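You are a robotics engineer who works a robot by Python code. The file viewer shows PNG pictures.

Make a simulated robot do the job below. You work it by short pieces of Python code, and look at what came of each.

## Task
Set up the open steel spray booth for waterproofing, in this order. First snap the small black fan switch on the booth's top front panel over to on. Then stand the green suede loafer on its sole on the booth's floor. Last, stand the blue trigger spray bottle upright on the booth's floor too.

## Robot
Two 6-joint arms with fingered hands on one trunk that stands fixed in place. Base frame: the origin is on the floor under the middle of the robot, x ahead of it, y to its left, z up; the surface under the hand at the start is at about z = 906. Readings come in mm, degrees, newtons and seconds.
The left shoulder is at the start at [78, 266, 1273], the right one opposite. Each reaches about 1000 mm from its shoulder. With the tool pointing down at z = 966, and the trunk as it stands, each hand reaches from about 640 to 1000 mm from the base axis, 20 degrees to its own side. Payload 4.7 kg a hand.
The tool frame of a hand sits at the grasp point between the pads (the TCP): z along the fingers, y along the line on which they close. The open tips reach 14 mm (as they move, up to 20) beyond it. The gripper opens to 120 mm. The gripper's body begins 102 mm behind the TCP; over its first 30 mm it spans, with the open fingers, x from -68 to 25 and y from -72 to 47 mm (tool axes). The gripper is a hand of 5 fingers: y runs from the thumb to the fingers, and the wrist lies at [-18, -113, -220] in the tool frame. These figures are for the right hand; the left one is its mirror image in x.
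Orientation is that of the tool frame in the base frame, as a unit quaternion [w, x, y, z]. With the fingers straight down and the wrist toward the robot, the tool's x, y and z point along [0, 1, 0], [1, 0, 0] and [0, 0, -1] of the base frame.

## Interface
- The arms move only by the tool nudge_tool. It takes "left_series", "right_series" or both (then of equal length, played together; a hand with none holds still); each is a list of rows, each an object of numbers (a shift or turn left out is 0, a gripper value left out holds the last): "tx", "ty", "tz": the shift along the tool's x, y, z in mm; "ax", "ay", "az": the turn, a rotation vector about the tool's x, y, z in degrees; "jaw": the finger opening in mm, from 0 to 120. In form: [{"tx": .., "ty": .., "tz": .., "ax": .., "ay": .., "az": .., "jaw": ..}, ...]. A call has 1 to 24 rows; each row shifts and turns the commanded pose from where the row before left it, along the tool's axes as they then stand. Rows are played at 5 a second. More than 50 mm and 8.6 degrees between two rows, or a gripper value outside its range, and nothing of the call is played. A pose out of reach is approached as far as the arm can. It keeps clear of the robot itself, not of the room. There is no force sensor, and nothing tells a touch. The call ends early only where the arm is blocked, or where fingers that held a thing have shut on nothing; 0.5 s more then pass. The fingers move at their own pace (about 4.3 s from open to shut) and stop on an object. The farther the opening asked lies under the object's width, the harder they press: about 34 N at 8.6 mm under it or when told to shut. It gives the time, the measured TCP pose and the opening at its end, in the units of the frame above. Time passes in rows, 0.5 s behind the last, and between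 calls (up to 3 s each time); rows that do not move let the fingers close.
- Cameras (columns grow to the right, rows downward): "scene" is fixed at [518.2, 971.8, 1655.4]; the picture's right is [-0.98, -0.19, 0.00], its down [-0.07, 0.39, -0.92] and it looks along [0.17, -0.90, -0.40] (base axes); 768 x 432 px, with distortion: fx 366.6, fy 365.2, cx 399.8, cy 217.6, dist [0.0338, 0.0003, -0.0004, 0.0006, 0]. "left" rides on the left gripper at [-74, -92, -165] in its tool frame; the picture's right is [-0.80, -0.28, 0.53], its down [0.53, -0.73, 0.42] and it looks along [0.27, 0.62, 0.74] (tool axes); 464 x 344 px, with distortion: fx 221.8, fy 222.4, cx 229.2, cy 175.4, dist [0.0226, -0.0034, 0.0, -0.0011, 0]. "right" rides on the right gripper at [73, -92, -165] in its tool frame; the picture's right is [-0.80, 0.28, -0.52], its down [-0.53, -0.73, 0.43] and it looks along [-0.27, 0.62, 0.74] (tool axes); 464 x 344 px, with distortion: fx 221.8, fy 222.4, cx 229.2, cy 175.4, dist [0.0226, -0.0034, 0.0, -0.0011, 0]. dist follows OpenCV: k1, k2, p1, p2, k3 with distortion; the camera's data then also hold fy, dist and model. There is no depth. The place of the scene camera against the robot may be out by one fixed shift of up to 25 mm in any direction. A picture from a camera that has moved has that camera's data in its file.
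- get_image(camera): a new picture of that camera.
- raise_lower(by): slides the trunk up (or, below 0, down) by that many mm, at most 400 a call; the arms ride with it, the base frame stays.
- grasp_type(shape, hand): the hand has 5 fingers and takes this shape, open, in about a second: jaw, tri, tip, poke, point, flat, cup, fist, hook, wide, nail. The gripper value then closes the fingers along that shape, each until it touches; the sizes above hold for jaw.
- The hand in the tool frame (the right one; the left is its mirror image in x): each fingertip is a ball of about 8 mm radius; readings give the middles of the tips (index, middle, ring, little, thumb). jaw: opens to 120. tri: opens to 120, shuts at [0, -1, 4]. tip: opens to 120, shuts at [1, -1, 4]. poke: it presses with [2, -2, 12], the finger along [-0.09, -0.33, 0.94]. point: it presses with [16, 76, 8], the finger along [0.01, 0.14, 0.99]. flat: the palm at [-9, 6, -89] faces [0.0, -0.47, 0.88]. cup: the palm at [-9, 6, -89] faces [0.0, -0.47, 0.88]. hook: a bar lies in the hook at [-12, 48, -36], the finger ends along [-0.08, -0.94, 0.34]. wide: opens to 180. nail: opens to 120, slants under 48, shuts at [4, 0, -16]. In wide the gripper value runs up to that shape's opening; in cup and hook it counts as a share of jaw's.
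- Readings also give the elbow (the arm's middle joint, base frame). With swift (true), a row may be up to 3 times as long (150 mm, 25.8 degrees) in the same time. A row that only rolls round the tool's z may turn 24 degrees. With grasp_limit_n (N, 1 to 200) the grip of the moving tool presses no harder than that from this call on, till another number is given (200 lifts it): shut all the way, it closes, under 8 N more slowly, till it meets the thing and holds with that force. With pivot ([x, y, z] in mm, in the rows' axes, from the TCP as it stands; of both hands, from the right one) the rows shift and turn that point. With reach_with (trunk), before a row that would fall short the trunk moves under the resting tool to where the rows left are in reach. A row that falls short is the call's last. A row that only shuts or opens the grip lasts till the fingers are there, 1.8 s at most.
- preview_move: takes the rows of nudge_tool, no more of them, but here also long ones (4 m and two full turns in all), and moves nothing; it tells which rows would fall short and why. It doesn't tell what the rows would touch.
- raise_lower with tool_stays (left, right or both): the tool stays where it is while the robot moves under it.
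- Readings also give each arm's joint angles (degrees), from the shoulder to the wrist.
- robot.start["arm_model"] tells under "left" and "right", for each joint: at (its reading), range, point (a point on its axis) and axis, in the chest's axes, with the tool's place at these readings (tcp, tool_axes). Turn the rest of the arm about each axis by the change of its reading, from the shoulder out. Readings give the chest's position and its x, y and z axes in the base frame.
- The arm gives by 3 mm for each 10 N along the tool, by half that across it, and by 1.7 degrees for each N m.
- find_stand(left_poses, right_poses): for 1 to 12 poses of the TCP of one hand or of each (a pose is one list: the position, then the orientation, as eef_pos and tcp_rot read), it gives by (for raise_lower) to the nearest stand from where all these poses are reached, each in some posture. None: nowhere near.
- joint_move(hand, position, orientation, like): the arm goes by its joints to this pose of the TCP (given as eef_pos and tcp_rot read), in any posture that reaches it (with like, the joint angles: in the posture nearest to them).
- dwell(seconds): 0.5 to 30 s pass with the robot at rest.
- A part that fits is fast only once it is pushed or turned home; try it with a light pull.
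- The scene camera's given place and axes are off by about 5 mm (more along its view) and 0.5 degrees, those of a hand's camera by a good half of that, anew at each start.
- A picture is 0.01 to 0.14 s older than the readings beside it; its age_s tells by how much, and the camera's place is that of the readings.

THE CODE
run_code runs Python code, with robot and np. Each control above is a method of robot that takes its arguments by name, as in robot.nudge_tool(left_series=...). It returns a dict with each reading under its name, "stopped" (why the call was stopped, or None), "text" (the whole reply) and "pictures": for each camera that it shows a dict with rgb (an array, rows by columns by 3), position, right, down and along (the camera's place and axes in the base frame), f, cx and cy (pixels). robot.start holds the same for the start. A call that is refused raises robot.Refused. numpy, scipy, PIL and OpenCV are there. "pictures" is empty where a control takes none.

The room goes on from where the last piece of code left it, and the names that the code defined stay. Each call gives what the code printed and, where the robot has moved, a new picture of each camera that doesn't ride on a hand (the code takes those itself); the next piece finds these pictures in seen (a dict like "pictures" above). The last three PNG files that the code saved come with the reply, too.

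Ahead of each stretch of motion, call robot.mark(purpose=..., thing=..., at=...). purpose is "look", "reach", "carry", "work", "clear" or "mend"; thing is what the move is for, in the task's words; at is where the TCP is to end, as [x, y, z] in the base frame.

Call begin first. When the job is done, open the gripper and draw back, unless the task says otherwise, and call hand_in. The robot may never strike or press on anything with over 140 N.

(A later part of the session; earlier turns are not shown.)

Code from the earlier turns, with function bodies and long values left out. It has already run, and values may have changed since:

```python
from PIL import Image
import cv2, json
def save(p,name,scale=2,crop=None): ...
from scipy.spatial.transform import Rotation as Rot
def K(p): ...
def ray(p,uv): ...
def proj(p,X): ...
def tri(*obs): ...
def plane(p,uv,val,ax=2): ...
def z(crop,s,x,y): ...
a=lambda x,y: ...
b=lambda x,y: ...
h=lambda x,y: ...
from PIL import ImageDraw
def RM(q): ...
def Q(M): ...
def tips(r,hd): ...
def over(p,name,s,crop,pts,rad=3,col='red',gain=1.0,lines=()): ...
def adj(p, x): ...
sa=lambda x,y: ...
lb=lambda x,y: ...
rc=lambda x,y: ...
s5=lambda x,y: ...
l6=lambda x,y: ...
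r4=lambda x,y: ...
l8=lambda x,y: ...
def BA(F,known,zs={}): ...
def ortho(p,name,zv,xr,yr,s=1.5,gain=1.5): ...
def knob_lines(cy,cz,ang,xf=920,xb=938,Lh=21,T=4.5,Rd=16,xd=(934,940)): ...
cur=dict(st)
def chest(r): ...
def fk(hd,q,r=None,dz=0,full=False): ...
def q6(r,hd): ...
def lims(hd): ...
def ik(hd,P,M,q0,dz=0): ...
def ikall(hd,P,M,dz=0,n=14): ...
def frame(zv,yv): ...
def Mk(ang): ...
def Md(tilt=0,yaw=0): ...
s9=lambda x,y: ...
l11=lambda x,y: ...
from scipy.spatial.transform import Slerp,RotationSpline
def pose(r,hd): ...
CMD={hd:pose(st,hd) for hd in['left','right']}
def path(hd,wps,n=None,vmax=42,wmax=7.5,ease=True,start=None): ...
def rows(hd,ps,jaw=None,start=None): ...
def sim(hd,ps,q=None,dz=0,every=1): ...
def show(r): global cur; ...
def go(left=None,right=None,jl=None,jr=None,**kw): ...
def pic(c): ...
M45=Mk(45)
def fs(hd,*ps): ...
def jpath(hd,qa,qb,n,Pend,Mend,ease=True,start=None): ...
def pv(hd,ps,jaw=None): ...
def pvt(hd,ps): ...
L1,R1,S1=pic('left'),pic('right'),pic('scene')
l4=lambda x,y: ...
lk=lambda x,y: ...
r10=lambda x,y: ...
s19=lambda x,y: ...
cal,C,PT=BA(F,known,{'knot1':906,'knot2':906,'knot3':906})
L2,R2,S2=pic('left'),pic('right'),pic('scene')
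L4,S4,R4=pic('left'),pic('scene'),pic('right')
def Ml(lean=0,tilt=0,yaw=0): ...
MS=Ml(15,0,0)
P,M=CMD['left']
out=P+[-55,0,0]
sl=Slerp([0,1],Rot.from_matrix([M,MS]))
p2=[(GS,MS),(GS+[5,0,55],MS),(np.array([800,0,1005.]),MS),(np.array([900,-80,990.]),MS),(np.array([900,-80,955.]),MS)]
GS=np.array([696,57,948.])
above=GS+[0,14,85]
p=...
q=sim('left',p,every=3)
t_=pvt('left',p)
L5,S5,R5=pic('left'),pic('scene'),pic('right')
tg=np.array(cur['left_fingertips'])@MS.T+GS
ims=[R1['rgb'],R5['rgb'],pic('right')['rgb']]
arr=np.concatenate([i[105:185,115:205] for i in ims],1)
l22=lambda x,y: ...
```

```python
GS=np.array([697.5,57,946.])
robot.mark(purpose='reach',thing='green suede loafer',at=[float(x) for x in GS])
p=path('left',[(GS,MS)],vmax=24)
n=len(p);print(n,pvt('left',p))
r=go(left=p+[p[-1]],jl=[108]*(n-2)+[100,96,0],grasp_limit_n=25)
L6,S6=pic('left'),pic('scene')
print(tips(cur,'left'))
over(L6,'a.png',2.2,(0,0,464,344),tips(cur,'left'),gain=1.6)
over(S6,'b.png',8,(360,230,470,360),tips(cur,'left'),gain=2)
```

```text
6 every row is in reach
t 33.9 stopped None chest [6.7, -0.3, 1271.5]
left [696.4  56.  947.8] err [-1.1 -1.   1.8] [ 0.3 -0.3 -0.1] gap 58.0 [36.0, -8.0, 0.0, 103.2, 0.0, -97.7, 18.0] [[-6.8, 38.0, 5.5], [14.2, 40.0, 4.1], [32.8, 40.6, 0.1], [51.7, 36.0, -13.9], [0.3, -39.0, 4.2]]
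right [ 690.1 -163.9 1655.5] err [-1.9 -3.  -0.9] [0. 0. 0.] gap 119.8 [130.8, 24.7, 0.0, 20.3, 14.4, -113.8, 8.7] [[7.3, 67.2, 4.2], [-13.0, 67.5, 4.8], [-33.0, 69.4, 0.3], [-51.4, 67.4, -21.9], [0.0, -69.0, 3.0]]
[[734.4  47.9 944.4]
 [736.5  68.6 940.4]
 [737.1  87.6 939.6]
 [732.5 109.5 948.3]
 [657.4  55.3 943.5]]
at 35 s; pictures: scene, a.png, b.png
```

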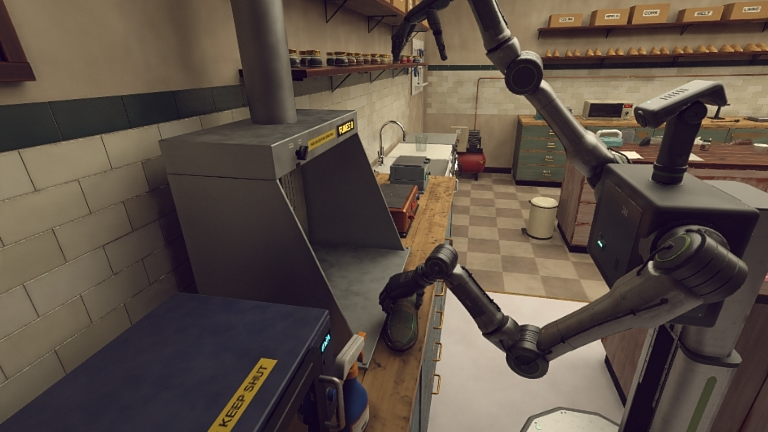

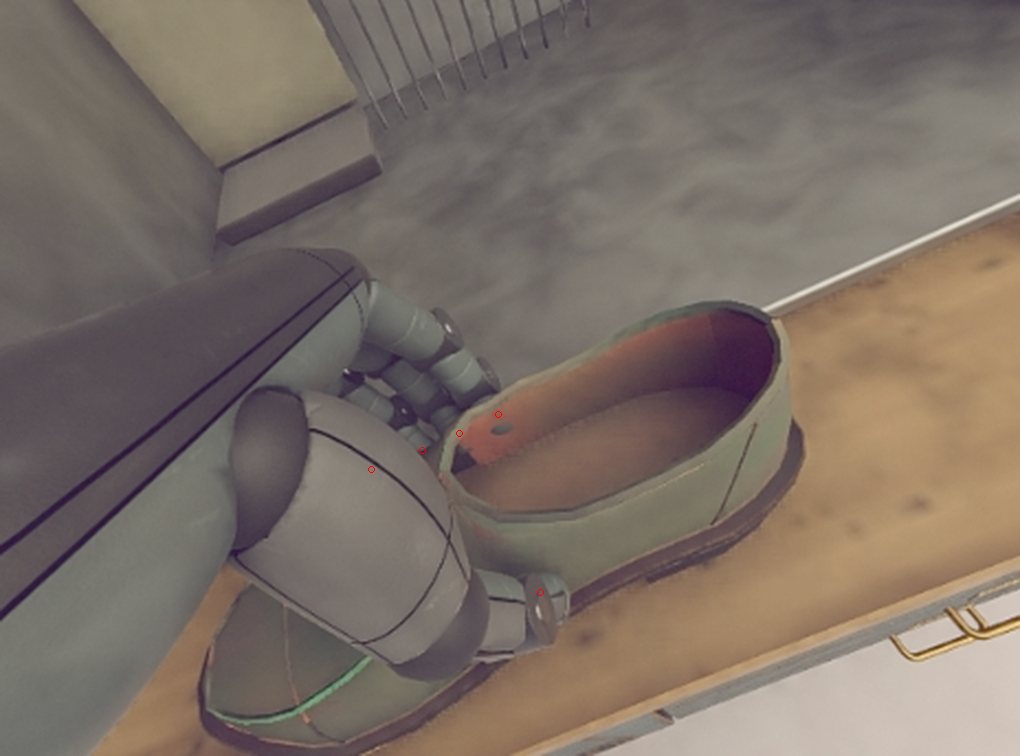

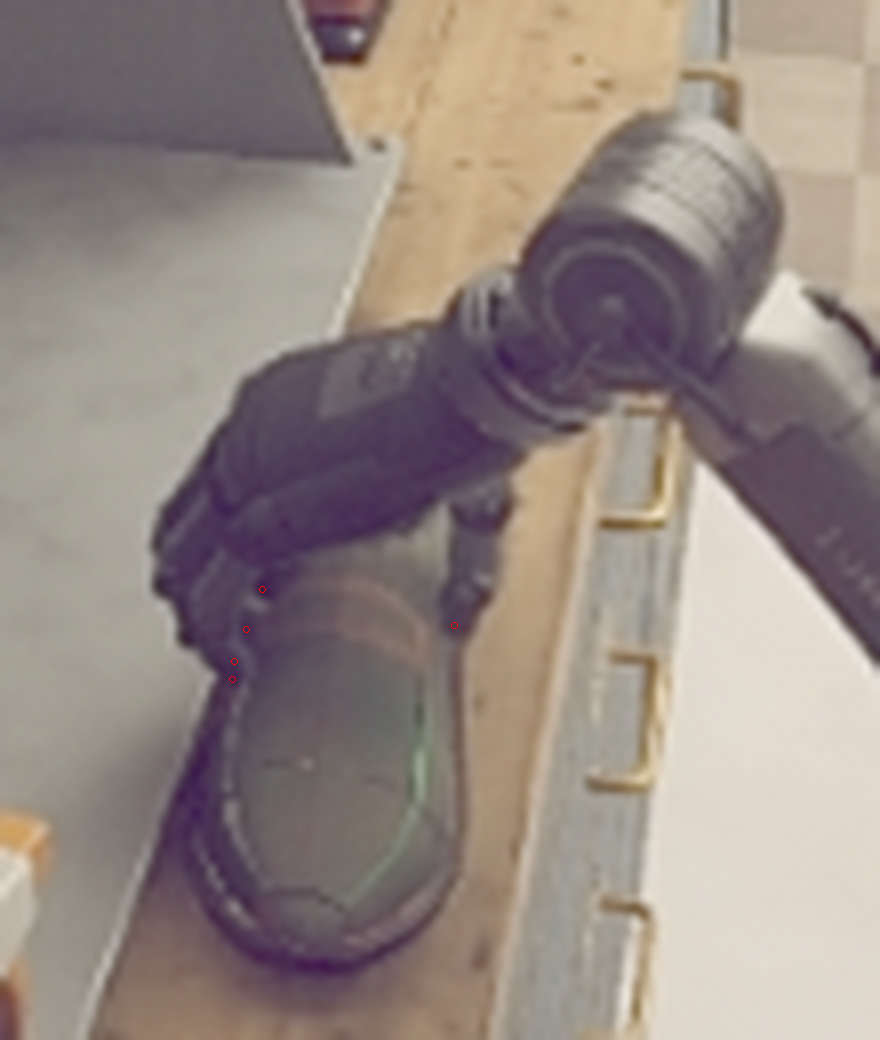

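```python
print('lip',plane(L6,l22(900,249),750.5,0),plane(L6,l22(906,262),750.5,0))
MP=Ml(15,0,-10);PS=np.array([900,-75,956.])
p=path('left',[(GS+[2,0,38],MS),(np.array([790,5,1012.]),Ml(15,0,-5)),(PS+[0,0,18],MP)],vmax=30)
sim('left',p+[(PS,MP)]);t_=pvt('left',p+[(PS,MP)]);print(t_);assert t_.startswith('every')
robot.mark(purpose='carry',thing='green suede loafer',at=[float(x) for x in PS])
r=go(left=p)
L7,S7,R7=pic('left'),pic('scene'),pic('right')
over(L7,'a.png',2.2,(0,0,464,344),tips(cur,'left'),gain=1.6)
over(S7,'b.png',7,(290,190,430,320),tips(cur,'left'),gain=2)
over(L6,'c.png',12,(380,80,450,130),[],gain=1.6,lines=[[[750.5,-300,zz],[750.5,-150,zz],[750.5,-100,zz],[750.5,0,zz]] for zz in(906,916)])
```

```text
lip [ 750.5 -160.9  912. ] [ 750.5 -168.3  899.2]
0 [698.  57. 956.] [ 37.  -7. 103.   1. -98.  19.] 0.0 elb [345. 183. 946.] wr [ 584.  131. 1164.]
1 [699.  57. 975.] [  39.   -6.  103.    2. -101.   20.] 0.0 elb [357. 185. 954.] wr [ 585.  131. 1183.]
2 [713.  50. 996.] [  43.   -5.  101.    4. -101.   21.] 0.0 elb [379. 189. 973.] wr [ 602.  127. 1205.]
3 [ 738.   37. 1005.] [ 46.  -4.  95.   5. -99.  21.] 0.0 elb [397. 187. 992.] wr [ 628.  116. 1213.]
4 [ 762.   22. 1010.] [ 50.  -4.  88.   7. -95.  21.] 0.0 elb [ 413.  184. 1011.] wr [ 654.  103. 1218.]
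5 [ 787.    7. 1012.] [ 53.  -4.  81.   8. -91.  21.] 0.0 elb [ 428.  180. 1031.] wr [ 681.   90. 1220.]
6 [ 812.   -9. 1011.] [ 57.  -4.  73.   9. -87.  21.] 0.0 elb [ 442.  175. 1053.] wr [ 707.   76. 1219.]
7 [ 836.  -26. 1006.] [ 60.  -3.  64.  10. -81.  20.] 0.0 elb [ 455.  168. 1076.] wr [ 732.   62. 1214.]
8 [858. -42. 998.] [ 64.  -3.  54.  12. -75.  19.] 0.0 elb [ 467.  160. 1103.] wr [ 756.   47. 1207.]
9 [880. -59. 988.] [ 70.  -3.  41.  14. -67.  18.] 0.0 elb [ 479.  149. 1137.] wr [ 780.   32. 1196.]
10 [893. -70. 979.] [ 75.  -3.  29.  16. -59.  16.] 0.0 elb [ 488.  139. 1172.] wr [ 794.   23. 1187.]
11 [900. -75. 974.] [ 80.  -3.  17.  19. -52.  14.] 0.0 elb [ 494.  128. 1207.] wr [ 801.   18. 1182.]
12 [900. -75. 956.] [ 82.  -4.  10.  21. -47.  12.] 1.2 elb [ 494.  122. 1220.] wr [ 800.   18. 1164.]
every row is in reach
t 40.4 stopped None chest [8.1, -0.6, 1271.2]
left [901.6 -76.2 971.7] err [ 1.6 -1.2 -2.3] [ 0.2 -0.1  0. ] gap 56.3 [77.9, -3.8, 0.0, 21.6, 17.1, -54.7, 15.2] [[-5.5, 38.0, 5.2], [14.2, 40.0, 4.1], [33.7, 40.2, -0.3], [51.7, 36.0, -13.9], [-0.2, -40.1, 3.4]]
right [ 692.  -165.3 1656.1] err [ 0.  -4.4 -0.3] [0. 0. 0.] gap 119.8 [130.8, 24.8, 0.0, 20.6, 14.4, -114.1, 8.7] [[7.3, 67.2, 4.2], [-13.0, 67.5, 4.8], [-33.0, 69.4, 0.3], [-51.4, 67.4, -21.9], [0.0, -69.0, 3.0]]
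at 42 s; pictures: scene, a.png, b.png, c.png
```

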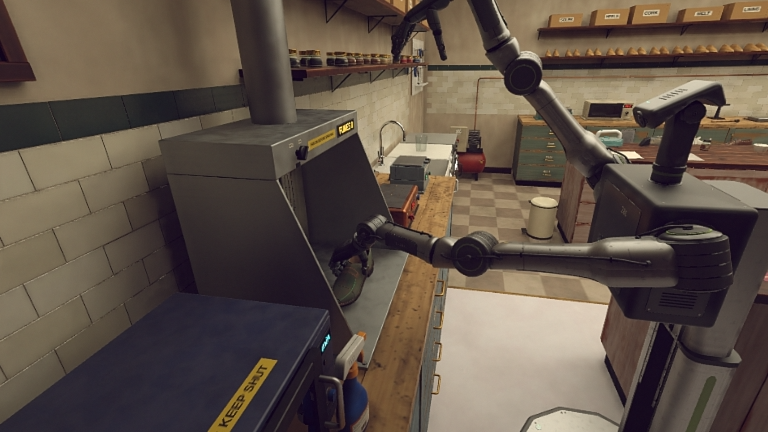

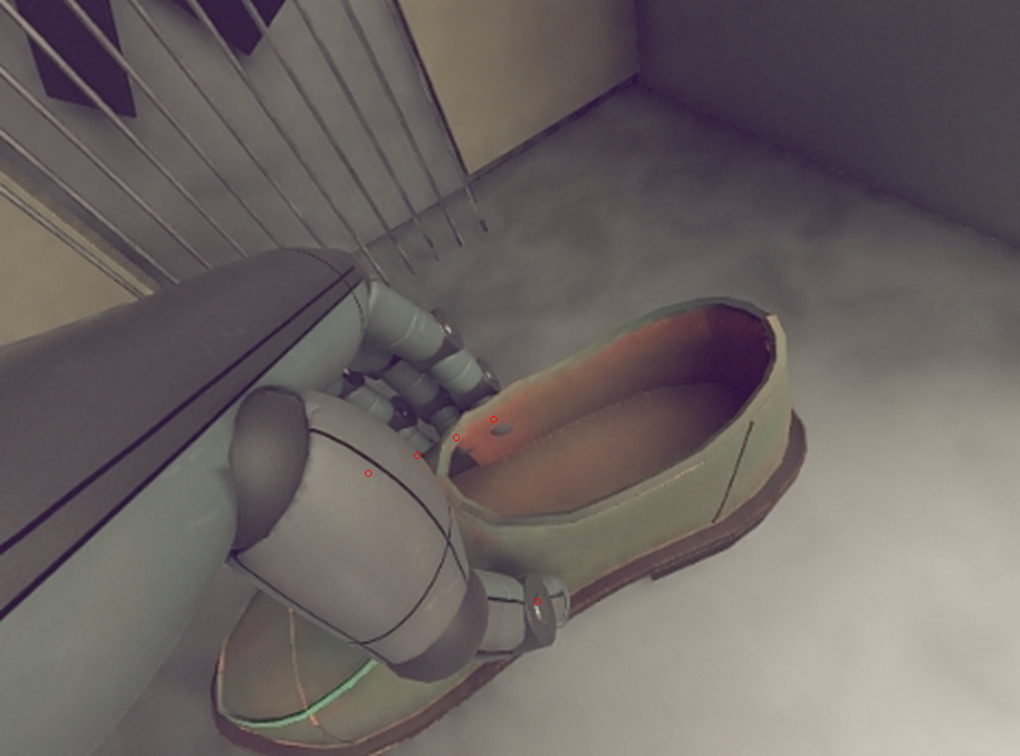

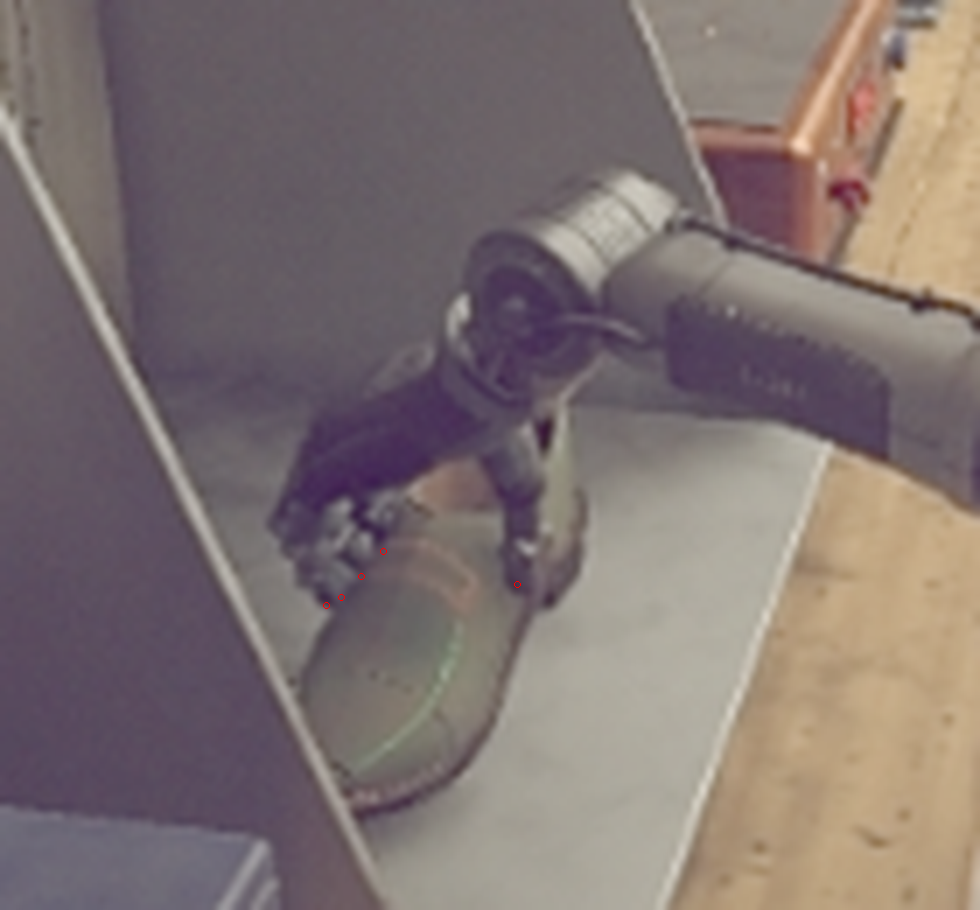

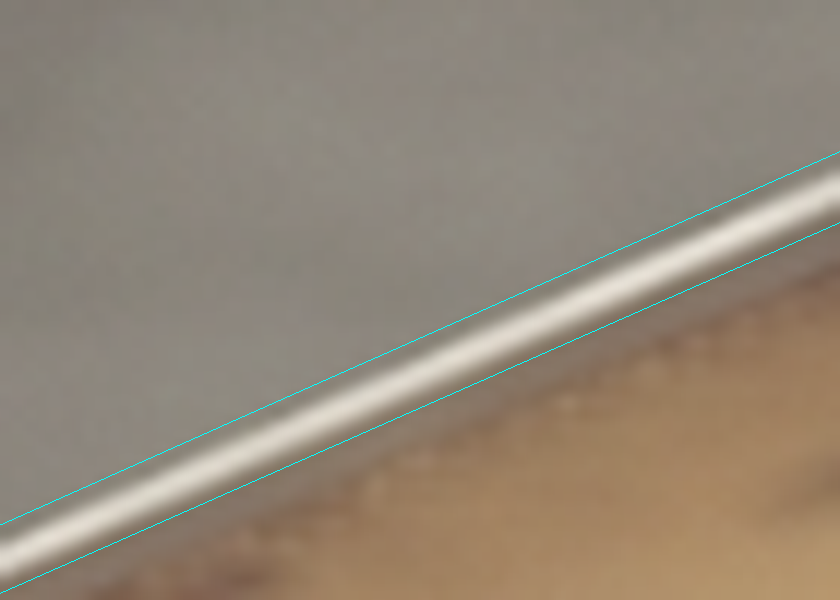

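```python
PS=np.array([897,-75,958.5])
p=path('left',[(PS,MP)],n=4)
robot.mark(purpose='carry',thing='green suede loafer',at=[float(x) for x in PS])
r=go(left=p)
L8,S8=pic('left'),pic('scene')
over(L8,'a.png',2.2,(0,0,464,344),tips(cur,'left'),gain=1.6)
over(S8,'b.png',7,(290,190,430,320),tips(cur,'left'),gain=2)
```

```text
t 43.4 stopped None chest [7.6, -0.8, 1271.3]
left [899.1 -76.4 960.4] err [ 2.1 -1.4  1.9] [ 0.3 -0.2  0. ] gap 56.4 [76.7, -4.1, 0.0, 22.3, 16.4, -54.2, 15.1] [[-5.5, 38.0, 5.2], [14.2, 40.0, 4.1], [33.7, 40.2, -0.3], [51.7, 36.0, -13.9], [-0.3, -38.2, 2.8]]
right [ 692.9 -164.9 1656.5] err [ 0.9 -4.   0.1] [ 0.1  0.1 -0. ] gap 119.8 [130.8, 24.8, 0.0, 20.6, 14.4, -114.1, 8.7] [[7.3, 67.2, 4.2], [-13.0, 67.5, 4.8], [-33.0, 69.4, 0.3], [-51.4, 67.4, -21.9], [0.0, -69.0, 3.0]]
at 44 s; pictures: scene, a.png, b.png
```

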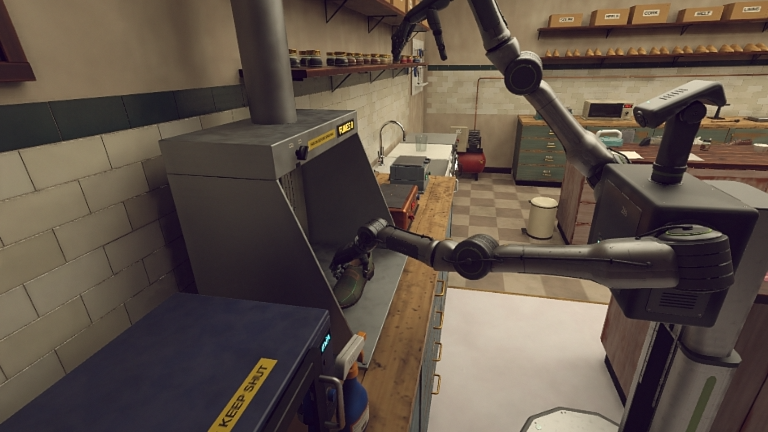

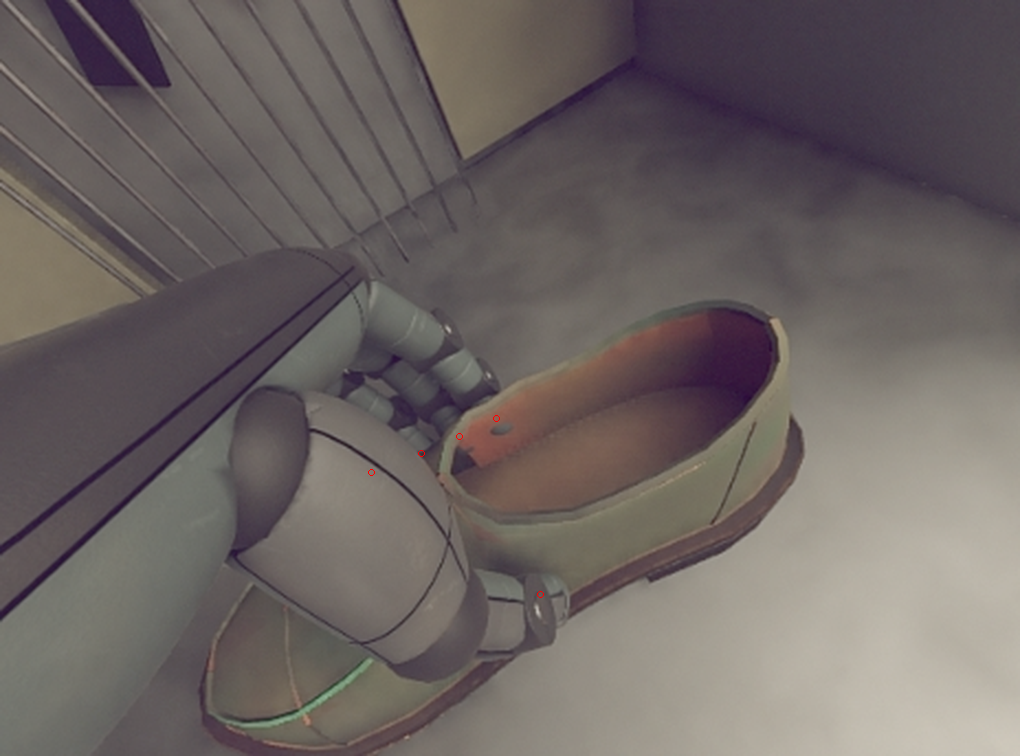

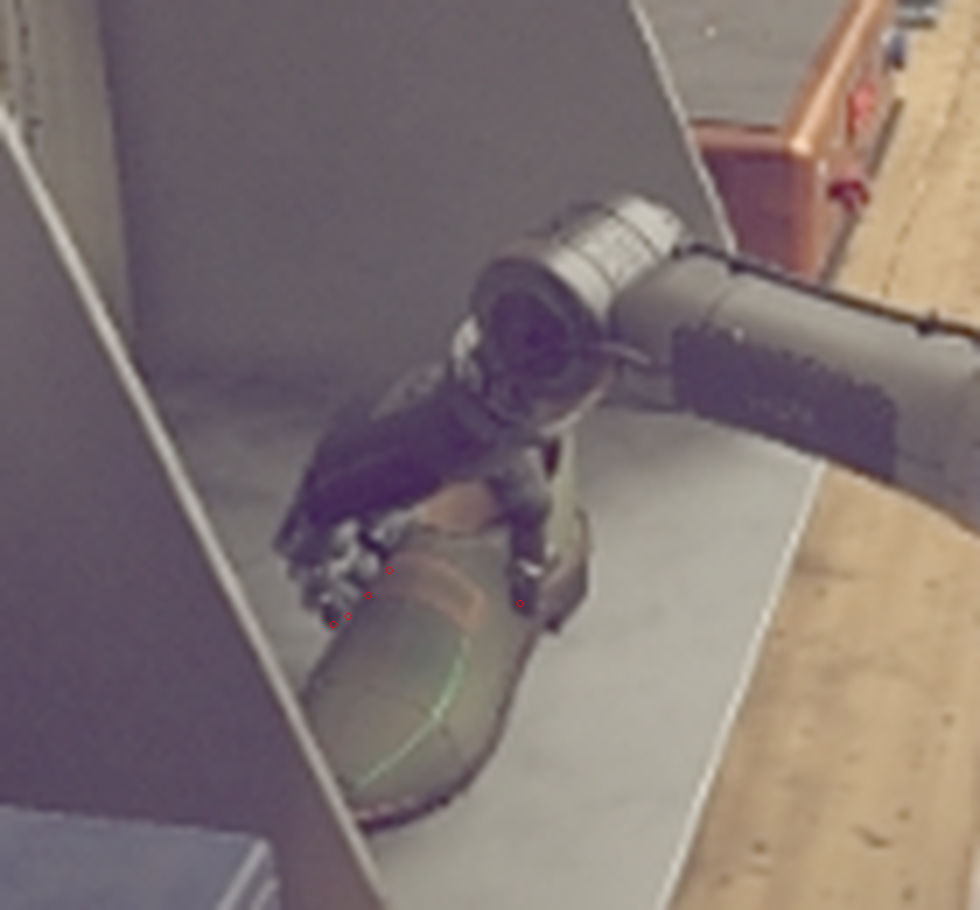

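```python
def toolview(p,r,name,xv,hd='left',yr=(-90,100),zr=(-130,30),s=5,gain=2.2):
    P,M=r if isinstance(r,tuple) else pose(r,hd)
    ys=np.arange(yr[1],yr[0],-1/s);zs=np.arange(zr[0],zr[1],1/s);Y,Z=np.meshgrid(ys,zs)
    W=np.c_[np.full(Y.size,xv),Y.ravel(),Z.ravel()]@M.T+P
    uv=proj(p,W).reshape(*Y.shape,2).astype(np.float32)
    arr=cv2.remap(p['rgb'],uv[...,0],uv[...,1],cv2.INTER_CUBIC)
    im=Image.fromarray(np.clip((arr/255.)**(1/gain)*255,0,255).astype(np.uint8));d=ImageDraw.Draw(im,'RGBA')
    for y in range(-80,yr[1],20): d.line([((yr[1]-y)*s,0),((yr[1]-y)*s,im.height)],fill=(0,255,255,70));d.text(((yr[1]-y)*s+2,2),str(y),fill='yellow')
    for zz in range(-120,zr[1],20): d.line([(0,(zz-zr[0])*s),(im.width,(zz-zr[0])*s)],fill=(0,255,255,70));d.text((2,(zz-zr[0])*s),str(zz),fill='yellow')
    im.save(name)
toolview(L2,(np.array([930,146.9,1437.3]),M45),'a.png',-15)
toolview(S4,(np.array([928.2,152.6,1437.2]),Mk(134)),'b.png',-7)
toolview(R4,(np.array([928.2,152.6,1437.2]),Mk(134)),'c.png',13)
for nm,u,v in[('seam front',(578,320),(512,302)),('seam rear',(415,522),(262,425)),('head far front',(543,305),(503,274)),('head near front',(616,340),(522,340)),('tail near bottom',(440,722),(300,570)),
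 ('display',(275,388),(282,240)),('cab corner',(292,92),(372,5)),('handle bottom',(425,1150),(412,768)),('collar',(512,660),(470,520))]:
    print(nm,tri((C['S'],s9(*u)),(C['L'],l11(*v))))
for nm,u in[('door top front',(222,428)),('door top back',(148,428)),('door side',(255,700))]: print(nm,plane(C['S'],s9(*u),497,1))
for nm,u in[('handle top base',(222,700)),('handle top bend',(385,735))]: print(nm,plane(C['S'],s9(*u),514,1))
for nm,u in[('cab corner',(292,92)),('panel corner',(308,142)),('panel low',(345,490))]: print(nm,plane(C['S'],s9(*u),400,1))
```

```text
seam front (array([ 726.3,  407.8, 1125.7]), [0.8, 0.8])
seam rear (array([ 742.1,  472.2, 1123.5]), [0.1, 0.1])
head far front (array([ 734.6,  406.5, 1126.9]), [0.2, 0.2])
head near front (array([ 717. ,  410. , 1123.6]), [1.1, 1.1])
tail near bottom (array([ 732.4,  489.4, 1086.7]), [0.6, 0.6])
display (array([ 781.6,  448.4, 1131. ]), [0.8, 0.8])
cab corner (array([ 792.6,  397.6, 1166.5]), [4.7, 4.7])
handle bottom (array([733.5, 514.2, 991.9]), [0.1, 0.1])
collar (array([ 731. ,  451.6, 1067.1]), [0.7, 0.7])
door top front [ 771.   497.  1166.2]
door top back [ 787.1  497.  1163.5]
door side [ 770.3  497.  1094. ]
handle top base [ 768.9  514.  1111.9]
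handle top bend [ 734.4  514.  1109.2]
cab corner [ 793.8  400.  1173. ]
panel corner [ 791.1  400.  1159.4]
panel low [ 789.9  400.  1056.8]
at 44 s; pictures: a.png, b.png, c.png
```

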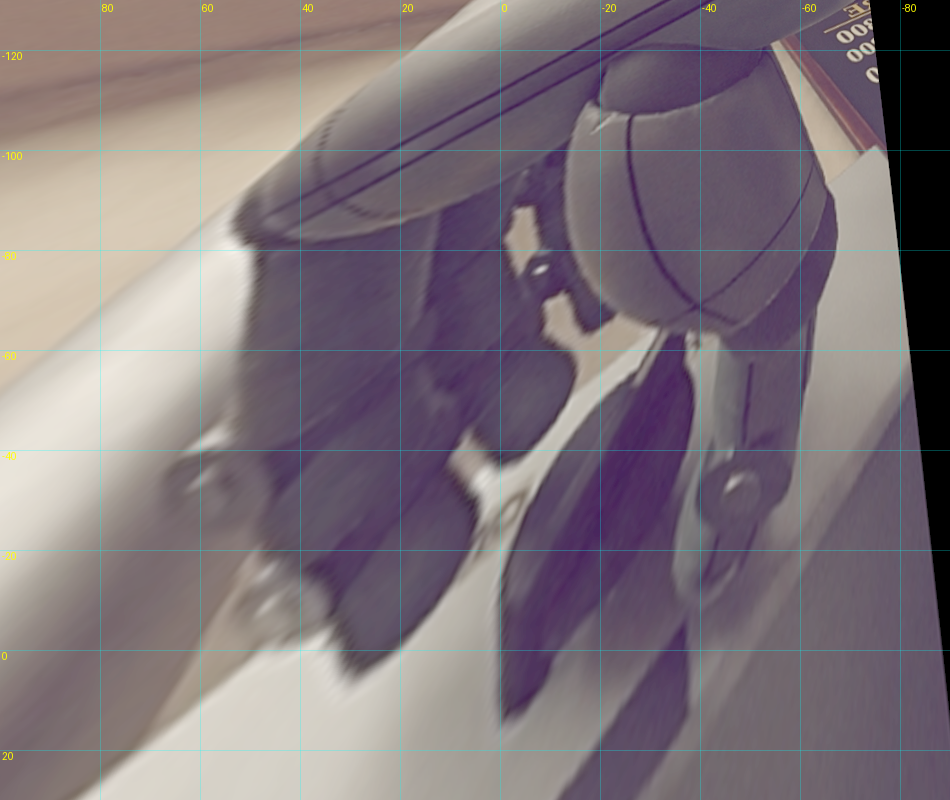

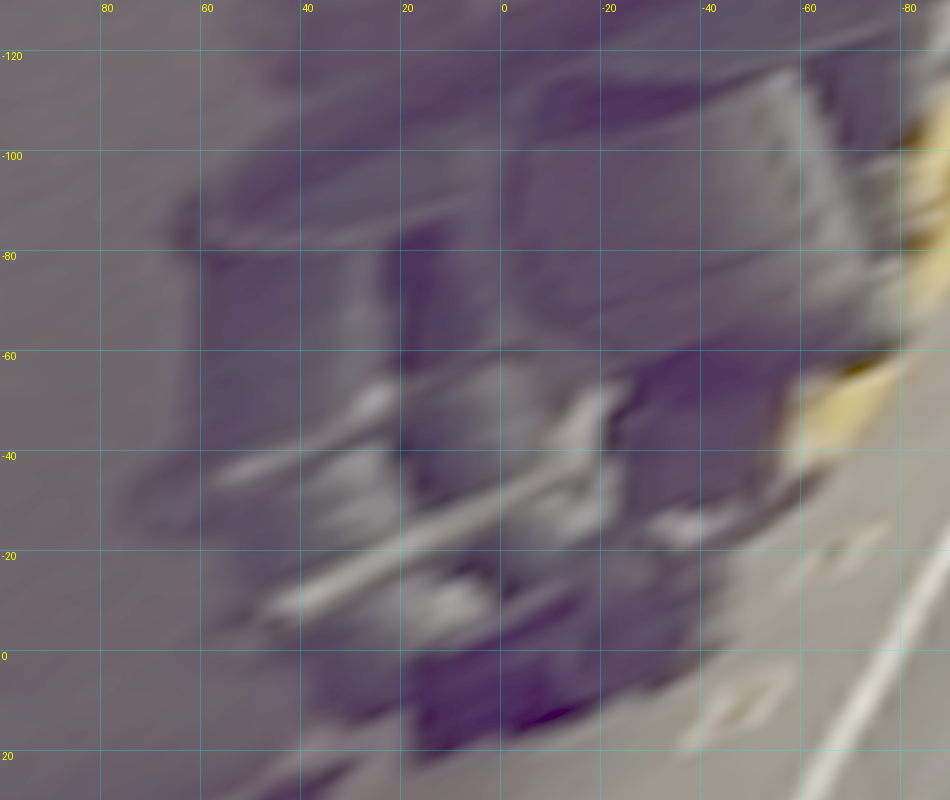

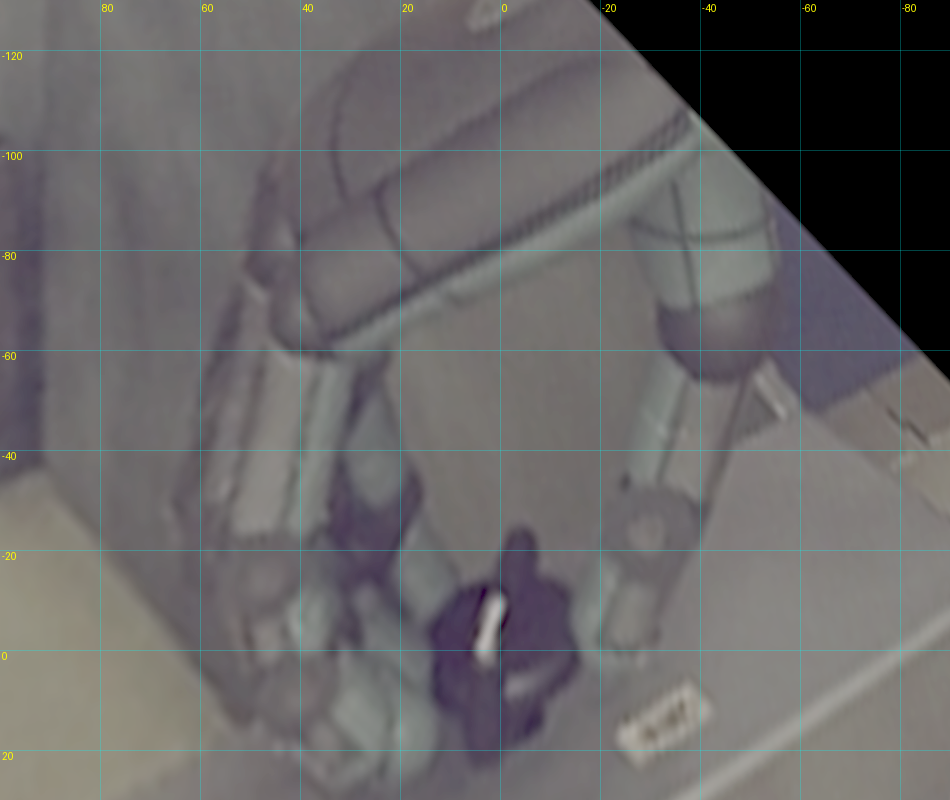

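```python
mid=np.array([835,0,1110.])
p=path('left',[(PS+[-2,10,65],MP),(mid,Ml(10,6,-10))],vmax=40)
t_=pvt('left',p);print(t_);assert t_.startswith('every')
robot.mark(purpose='clear',thing='green suede loafer',at=[float(x) for x in mid])
r=go(left=[CMD['left']]+p,jl=[92]+[120]*len(p))
GB=np.array([736,451,1113.])
robot.mark(purpose='reach',thing='blue trigger spray bottle',at=[float(x) for x in GB])
r=robot.grasp_type(shape='tip',hand='left');show(r)
L9,S9,R9=pic('left'),pic('scene'),pic('right')
over(L9,'a.png',2.2,(0,0,464,344),tips(cur,'left'),gain=1.6)
over(S9,'b.png',6,(290,150,450,320),tips(cur,'left'),gain=2)
MB=Ml(0,16,-12)
preB=GB+[-22,0,62]
p=path('left',[(np.array([735,210,1165.]),Ml(4,20,-11)),(preB,Ml(0,18,-12))],vmax=42)
q=sim('left',p+[(GB,MB),(GB+[-30,-5,35],MB),(np.array([700,270,1150.]),MB),(np.array([760,165,1150.]),MB),(np.array([880,160,1125.]),MB)]);print(pvt('left',p))
```

```text
every row is in reach
t 50.5 stopped None chest [7.5, -0.7, 1270.8]
left [ 830.6   -1.5 1109.6] err [-4.4 -1.5 -0.4] [0.3 0.2 0.3] gap 113.9 [64.7, -1.1, 0.0, 75.0, 8.7, -91.4, 18.0] [[-8.1, 68.0, 3.5], [13.1, 67.6, 5.2], [32.8, 69.2, 0.4], [51.2, 66.4, -22.3], [-0.3, -68.6, 1.3]]
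right [ 692.9 -164.4 1656.3] err [ 0.9 -3.5 -0.1] [0. 0. 0.] gap 119.8 [130.8, 24.8, 0.0, 20.4, 14.4, -114.0, 8.7] [[7.3, 67.2, 4.2], [-13.0, 67.5, 4.8], [-33.0, 69.4, 0.3], [-51.4, 67.4, -21.9], [0.0, -69.0, 3.0]]
t 51.7 stopped None chest [7.5, -0.7, 1270.8]
left [ 832.6   -1.  1111.2] err [-2.4 -1.   1.2] [0.3 0.2 0.3] gap 110.1 [64.8, -1.0, 0.0, 74.9, 8.8, -91.3, 18.0] [[-0.6, 68.0, 2.9], [10.5, -4.1, -51.3], [29.4, -9.0, -62.1], [42.7, -10.4, -68.3], [-0.3, -68.6, 1.3]]
right [ 692.8 -164.4 1656.2] err [ 0.8 -3.5 -0.2] [0. 0. 0.] gap 119.8 [130.8, 24.8, 0.0, 20.4, 14.4, -114.0, 8.7] [[7.3, 67.2, 4.2], [-13.0, 67.5, 4.8], [-33.0, 69.4, 0.3], [-51.4, 67.4, -21.9], [0.0, -69.0, 3.0]]
0 [ 828.   10. 1114.] [ 64.  -0.  77.  10. -92.  17.] 0.0 elb [ 473.  185. 1100.] wr [ 700.   86. 1314.]
1 [ 813.   32. 1122.] [ 61.   1.  83.  10. -95.  17.] 0.0 elb [ 468.  198. 1087.] wr [ 680.  106. 1319.]
2 [ 793.   64. 1134.] [ 59.   4.  92.  11. -99.  16.] 0.0 elb [ 463.  221. 1071.] wr [ 652.  136. 1325.]
3 [ 774.   98. 1144.] [  56.    7.   99.   13. -101.   16.] 0.0 elb [ 458.  249. 1060.] wr [ 624.  168. 1330.]
4 [ 757.  134. 1153.] [  54.   11.  105.   17. -103.   16.] 0.0 elb [ 453.  283. 1052.] wr [ 600.  202. 1333.]
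5 [ 744.  171. 1160.] [  52.   16.  110.   21. -103.   17.] 0.0 elb [ 445.  325. 1048.] wr [ 579.  237. 1334.]
6 [ 735.  210. 1165.] [  49.   22.  113.   26. -100.   19.] 0.0 elb [ 433.  372. 1047.] wr [ 562.  274. 1332.]
7 [ 729.  250. 1168.] [ 48.  29. 114.  32. -99.  20.] 0.0 elb [ 421.  420. 1058.] wr [ 557.  312. 1336.]
8 [ 724.  290. 1170.] [ 46.  35. 113.  38. -96.  21.] 0.0 elb [ 404.  467. 1072.] wr [ 553.  351. 1340.]
9 [ 720.  330. 1172.] [ 44.  42. 112.  44. -92.  20.] 0.0 elb [ 383.  509. 1088.] wr [ 549.  389. 1343.]
10 [ 717.  370. 1174.] [ 42.  48. 110.  49. -87.  19.] 0.0 elb [ 359.  546. 1105.] wr [ 547.  428. 1346.]
11 [ 715.  411. 1175.] [ 40.  54. 107.  54. -83.  17.] 0.0 elb [ 335.  577. 1123.] wr [ 546.  466. 1348.]
12 [ 714.  438. 1175.] [ 39.  57. 105.  57. -80.  15.] 0.0 elb [ 319.  594. 1135.] wr [ 545.  492. 1349.]
13 [ 714.  451. 1175.] [ 39.  59. 103.  59. -78.  13.] 0.0 elb [ 312.  601. 1140.] wr [ 546.  505. 1350.]
14 [ 736.  451. 1113.] [ 37.  52.  99.  54. -77.   8.] 0.0 elb [ 320.  576. 1099.] wr [ 574.  504. 1294.]
15 [ 706.  446. 1148.] [ 37.  57. 105.  57. -79.  13.] 0.0 elb [ 307.  597. 1124.] wr [ 544.  499. 1329.]
16 [ 700.  270. 1150.] [  46.   31.  117.   34. -103.   19.] 0.0 elb [ 408.  439. 1053.] wr [ 538.  323. 1331.]
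17 [ 760.  165. 1150.] [  53.   13.  106.   16. -102.   11.] 0.0 elb [ 450.  301. 1050.] wr [ 598.  218. 1331.]
18 [ 880.  160. 1125.] [ 60.  13.  79.  16. -82.   5.] 0.0 elb [ 477.  286. 1095.] wr [ 718.  213. 1306.]
every row is in reach
at 54 s; pictures: scene, a.png, b.png
```

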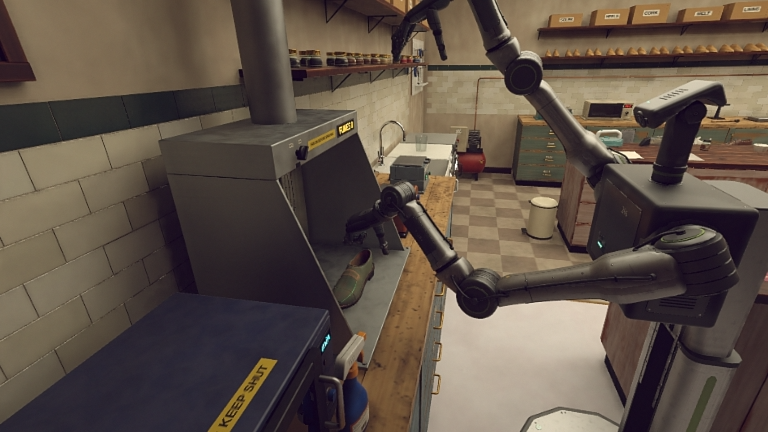

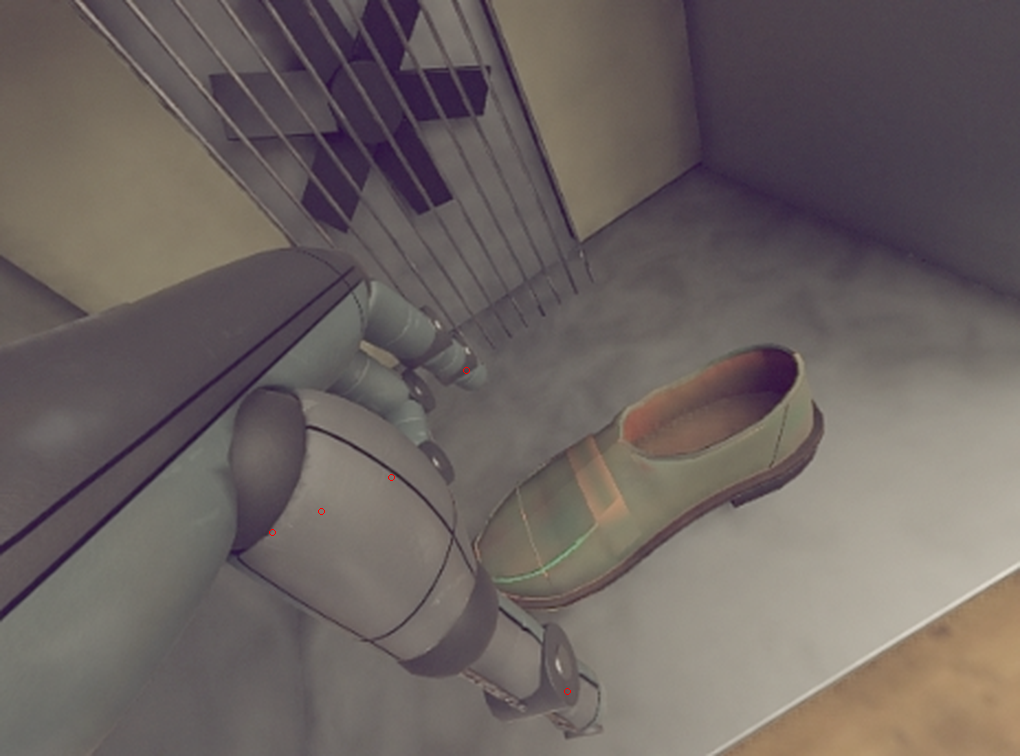

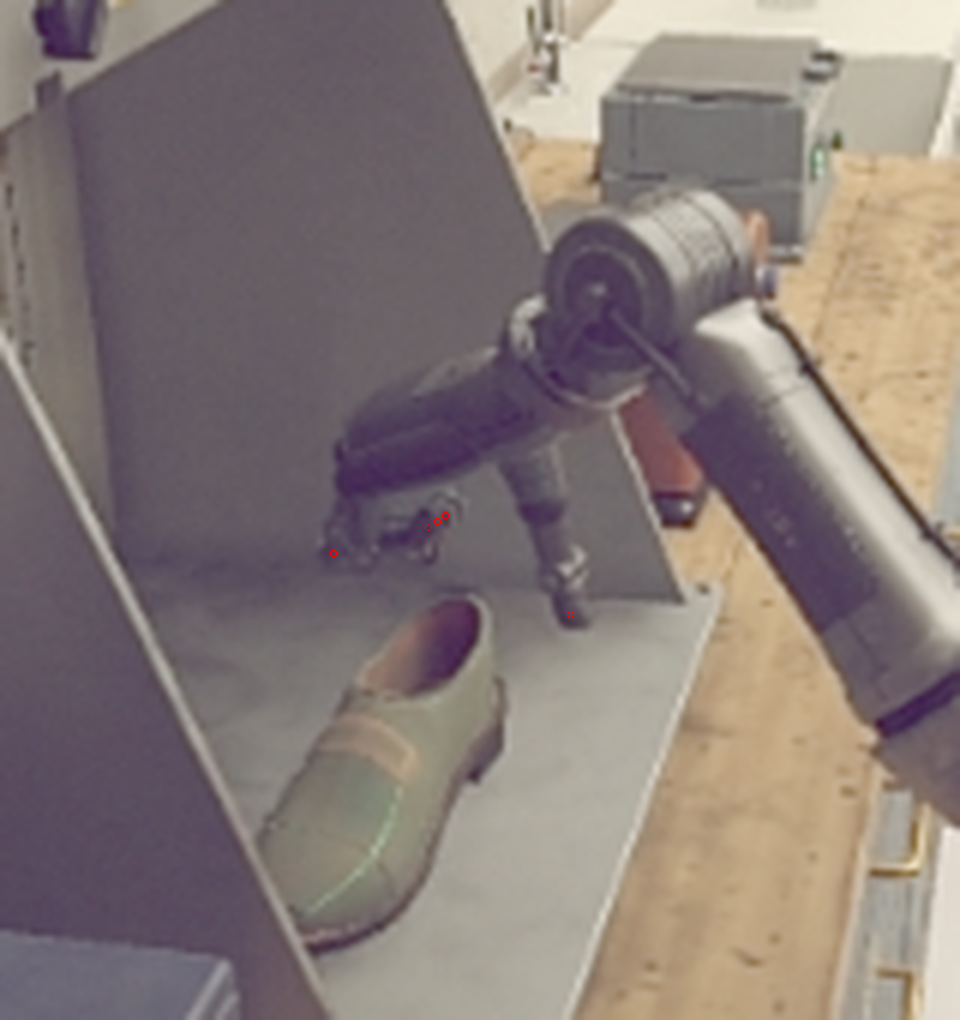

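```python
r9=cur
toolview(L9,cur,'a.png',2)
toolview(S9,cur,'b.png',13)
P,M=pose(cur,'left')
s6=lambda x,y:z((290,150),6,x,y)
for nm,u,v in[('mid DIP',(437,460),(430,552)),('mid PIP',(420,388),(365,556))]:
    X,e=tri((L9,l22(*u)),(S9,s6(*v)));print(nm,M.T@(X-P),e)
ortho(R9,'c.png',925,(700,1200),(-400,300),1.5,gain=2)
```

```text
mid DIP [  8.6   8.3 -25.2] [2.7, 2.7]
mid PIP [ 12.3  46.1 -18.1] [6.5, 6.5]
at 54 s; pictures: a.png, b.png, c.png
```

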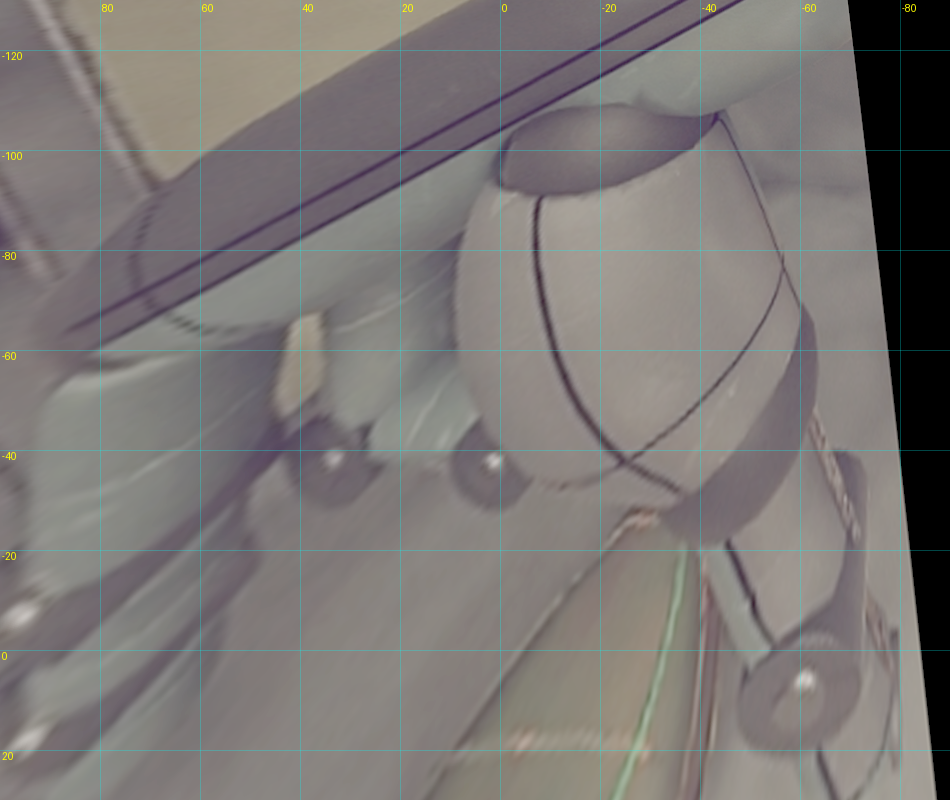

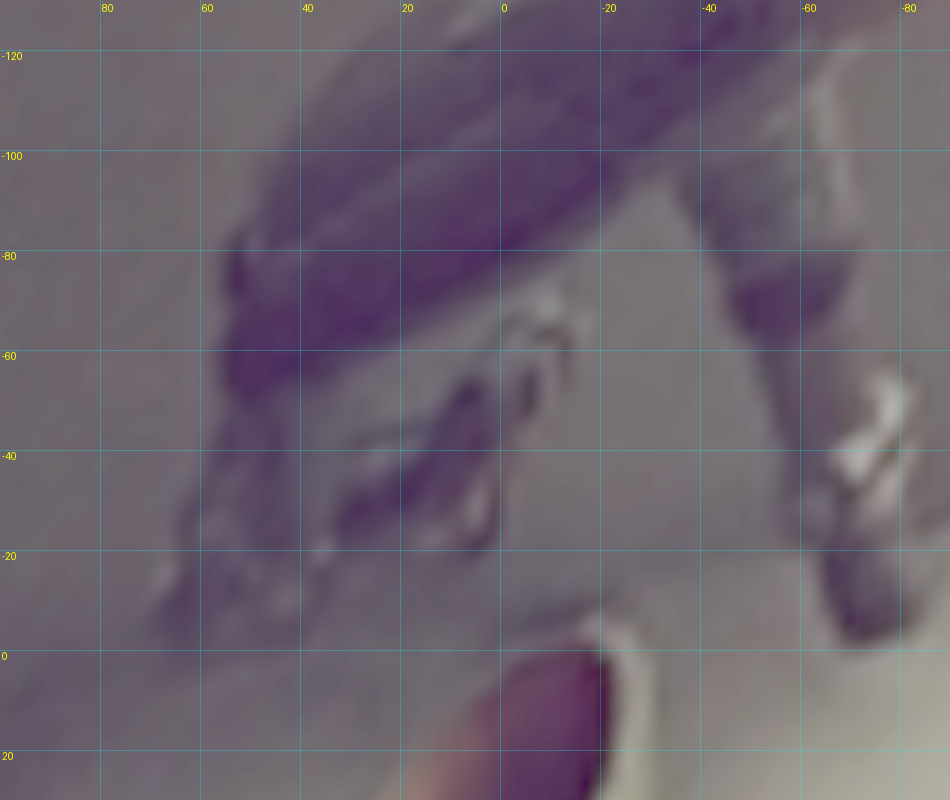

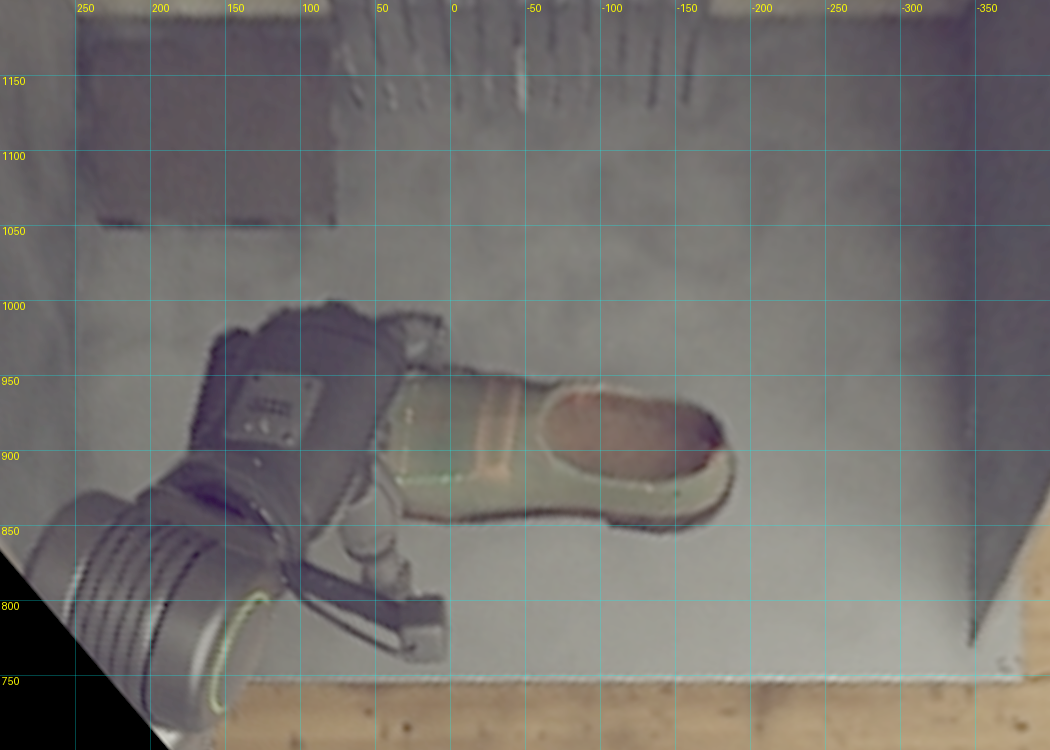

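```python
robot.mark(purpose='reach',thing='blue trigger spray bottle',at=[float(x) for x in GB])
preB=GB+[-12,2,52]
p=path('left',[(np.array([735,210,1168.]),Ml(4,20,-11)),(np.array([718,370,1180.]),Ml(0,18,-12)),(preB,Ml(0,17,-12))],vmax=42)
t_=pvt('left',p);print(t_);assert t_.startswith('every')
r=go(left=p,jl=40);r10_=r
L10,S10=pic('left'),pic('scene');print(tips(cur,'left'))
over(L10,'a.png',2.2,(0,0,464,344),tips(cur,'left'),gain=1.8)
over(S10,'b.png',7,(280,270,420,432),tips(cur,'left'),gain=2)
over(L10,'c.png',6,(170,130,350,330),tips(cur,'left'),gain=1.8)
```

```text
every row is in reach
t 58.7 stopped None chest [5.6, 2.4, 1271.0]
left [ 721.1  454.3 1166. ] err [-2.9  1.3  1. ] [ 0.  -0.1  0.1] gap 37.7 [39.2, 57.2, 0.0, 102.4, 57.7, -79.2, 12.1] [[-0.1, 27.7, 5.1], [10.2, -5.0, -55.7], [29.8, -7.3, -65.3], [42.7, -9.6, -73.1], [0.2, -29.5, 3.9]]
right [ 691.3 -161.5 1654.8] err [-0.7 -0.6 -1.6] [0. 0. 0.] gap 119.8 [130.8, 24.8, 0.0, 20.3, 14.4, -113.8, 8.6] [[7.3, 67.2, 4.2], [-13.0, 67.5, 4.8], [-33.0, 69.4, 0.3], [-51.4, 67.4, -21.9], [0.0, -69.0, 3.0]]
[[ 748.5  448.4 1169.3]
 [ 702.5  468.6 1217.8]
 [ 701.6  488.8 1226.3]
 [ 699.9  502.3 1233.1]
 [ 694.7  460.1 1153.6]]
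at 60 s; pictures: scene, a.png, b.png, c.png
```

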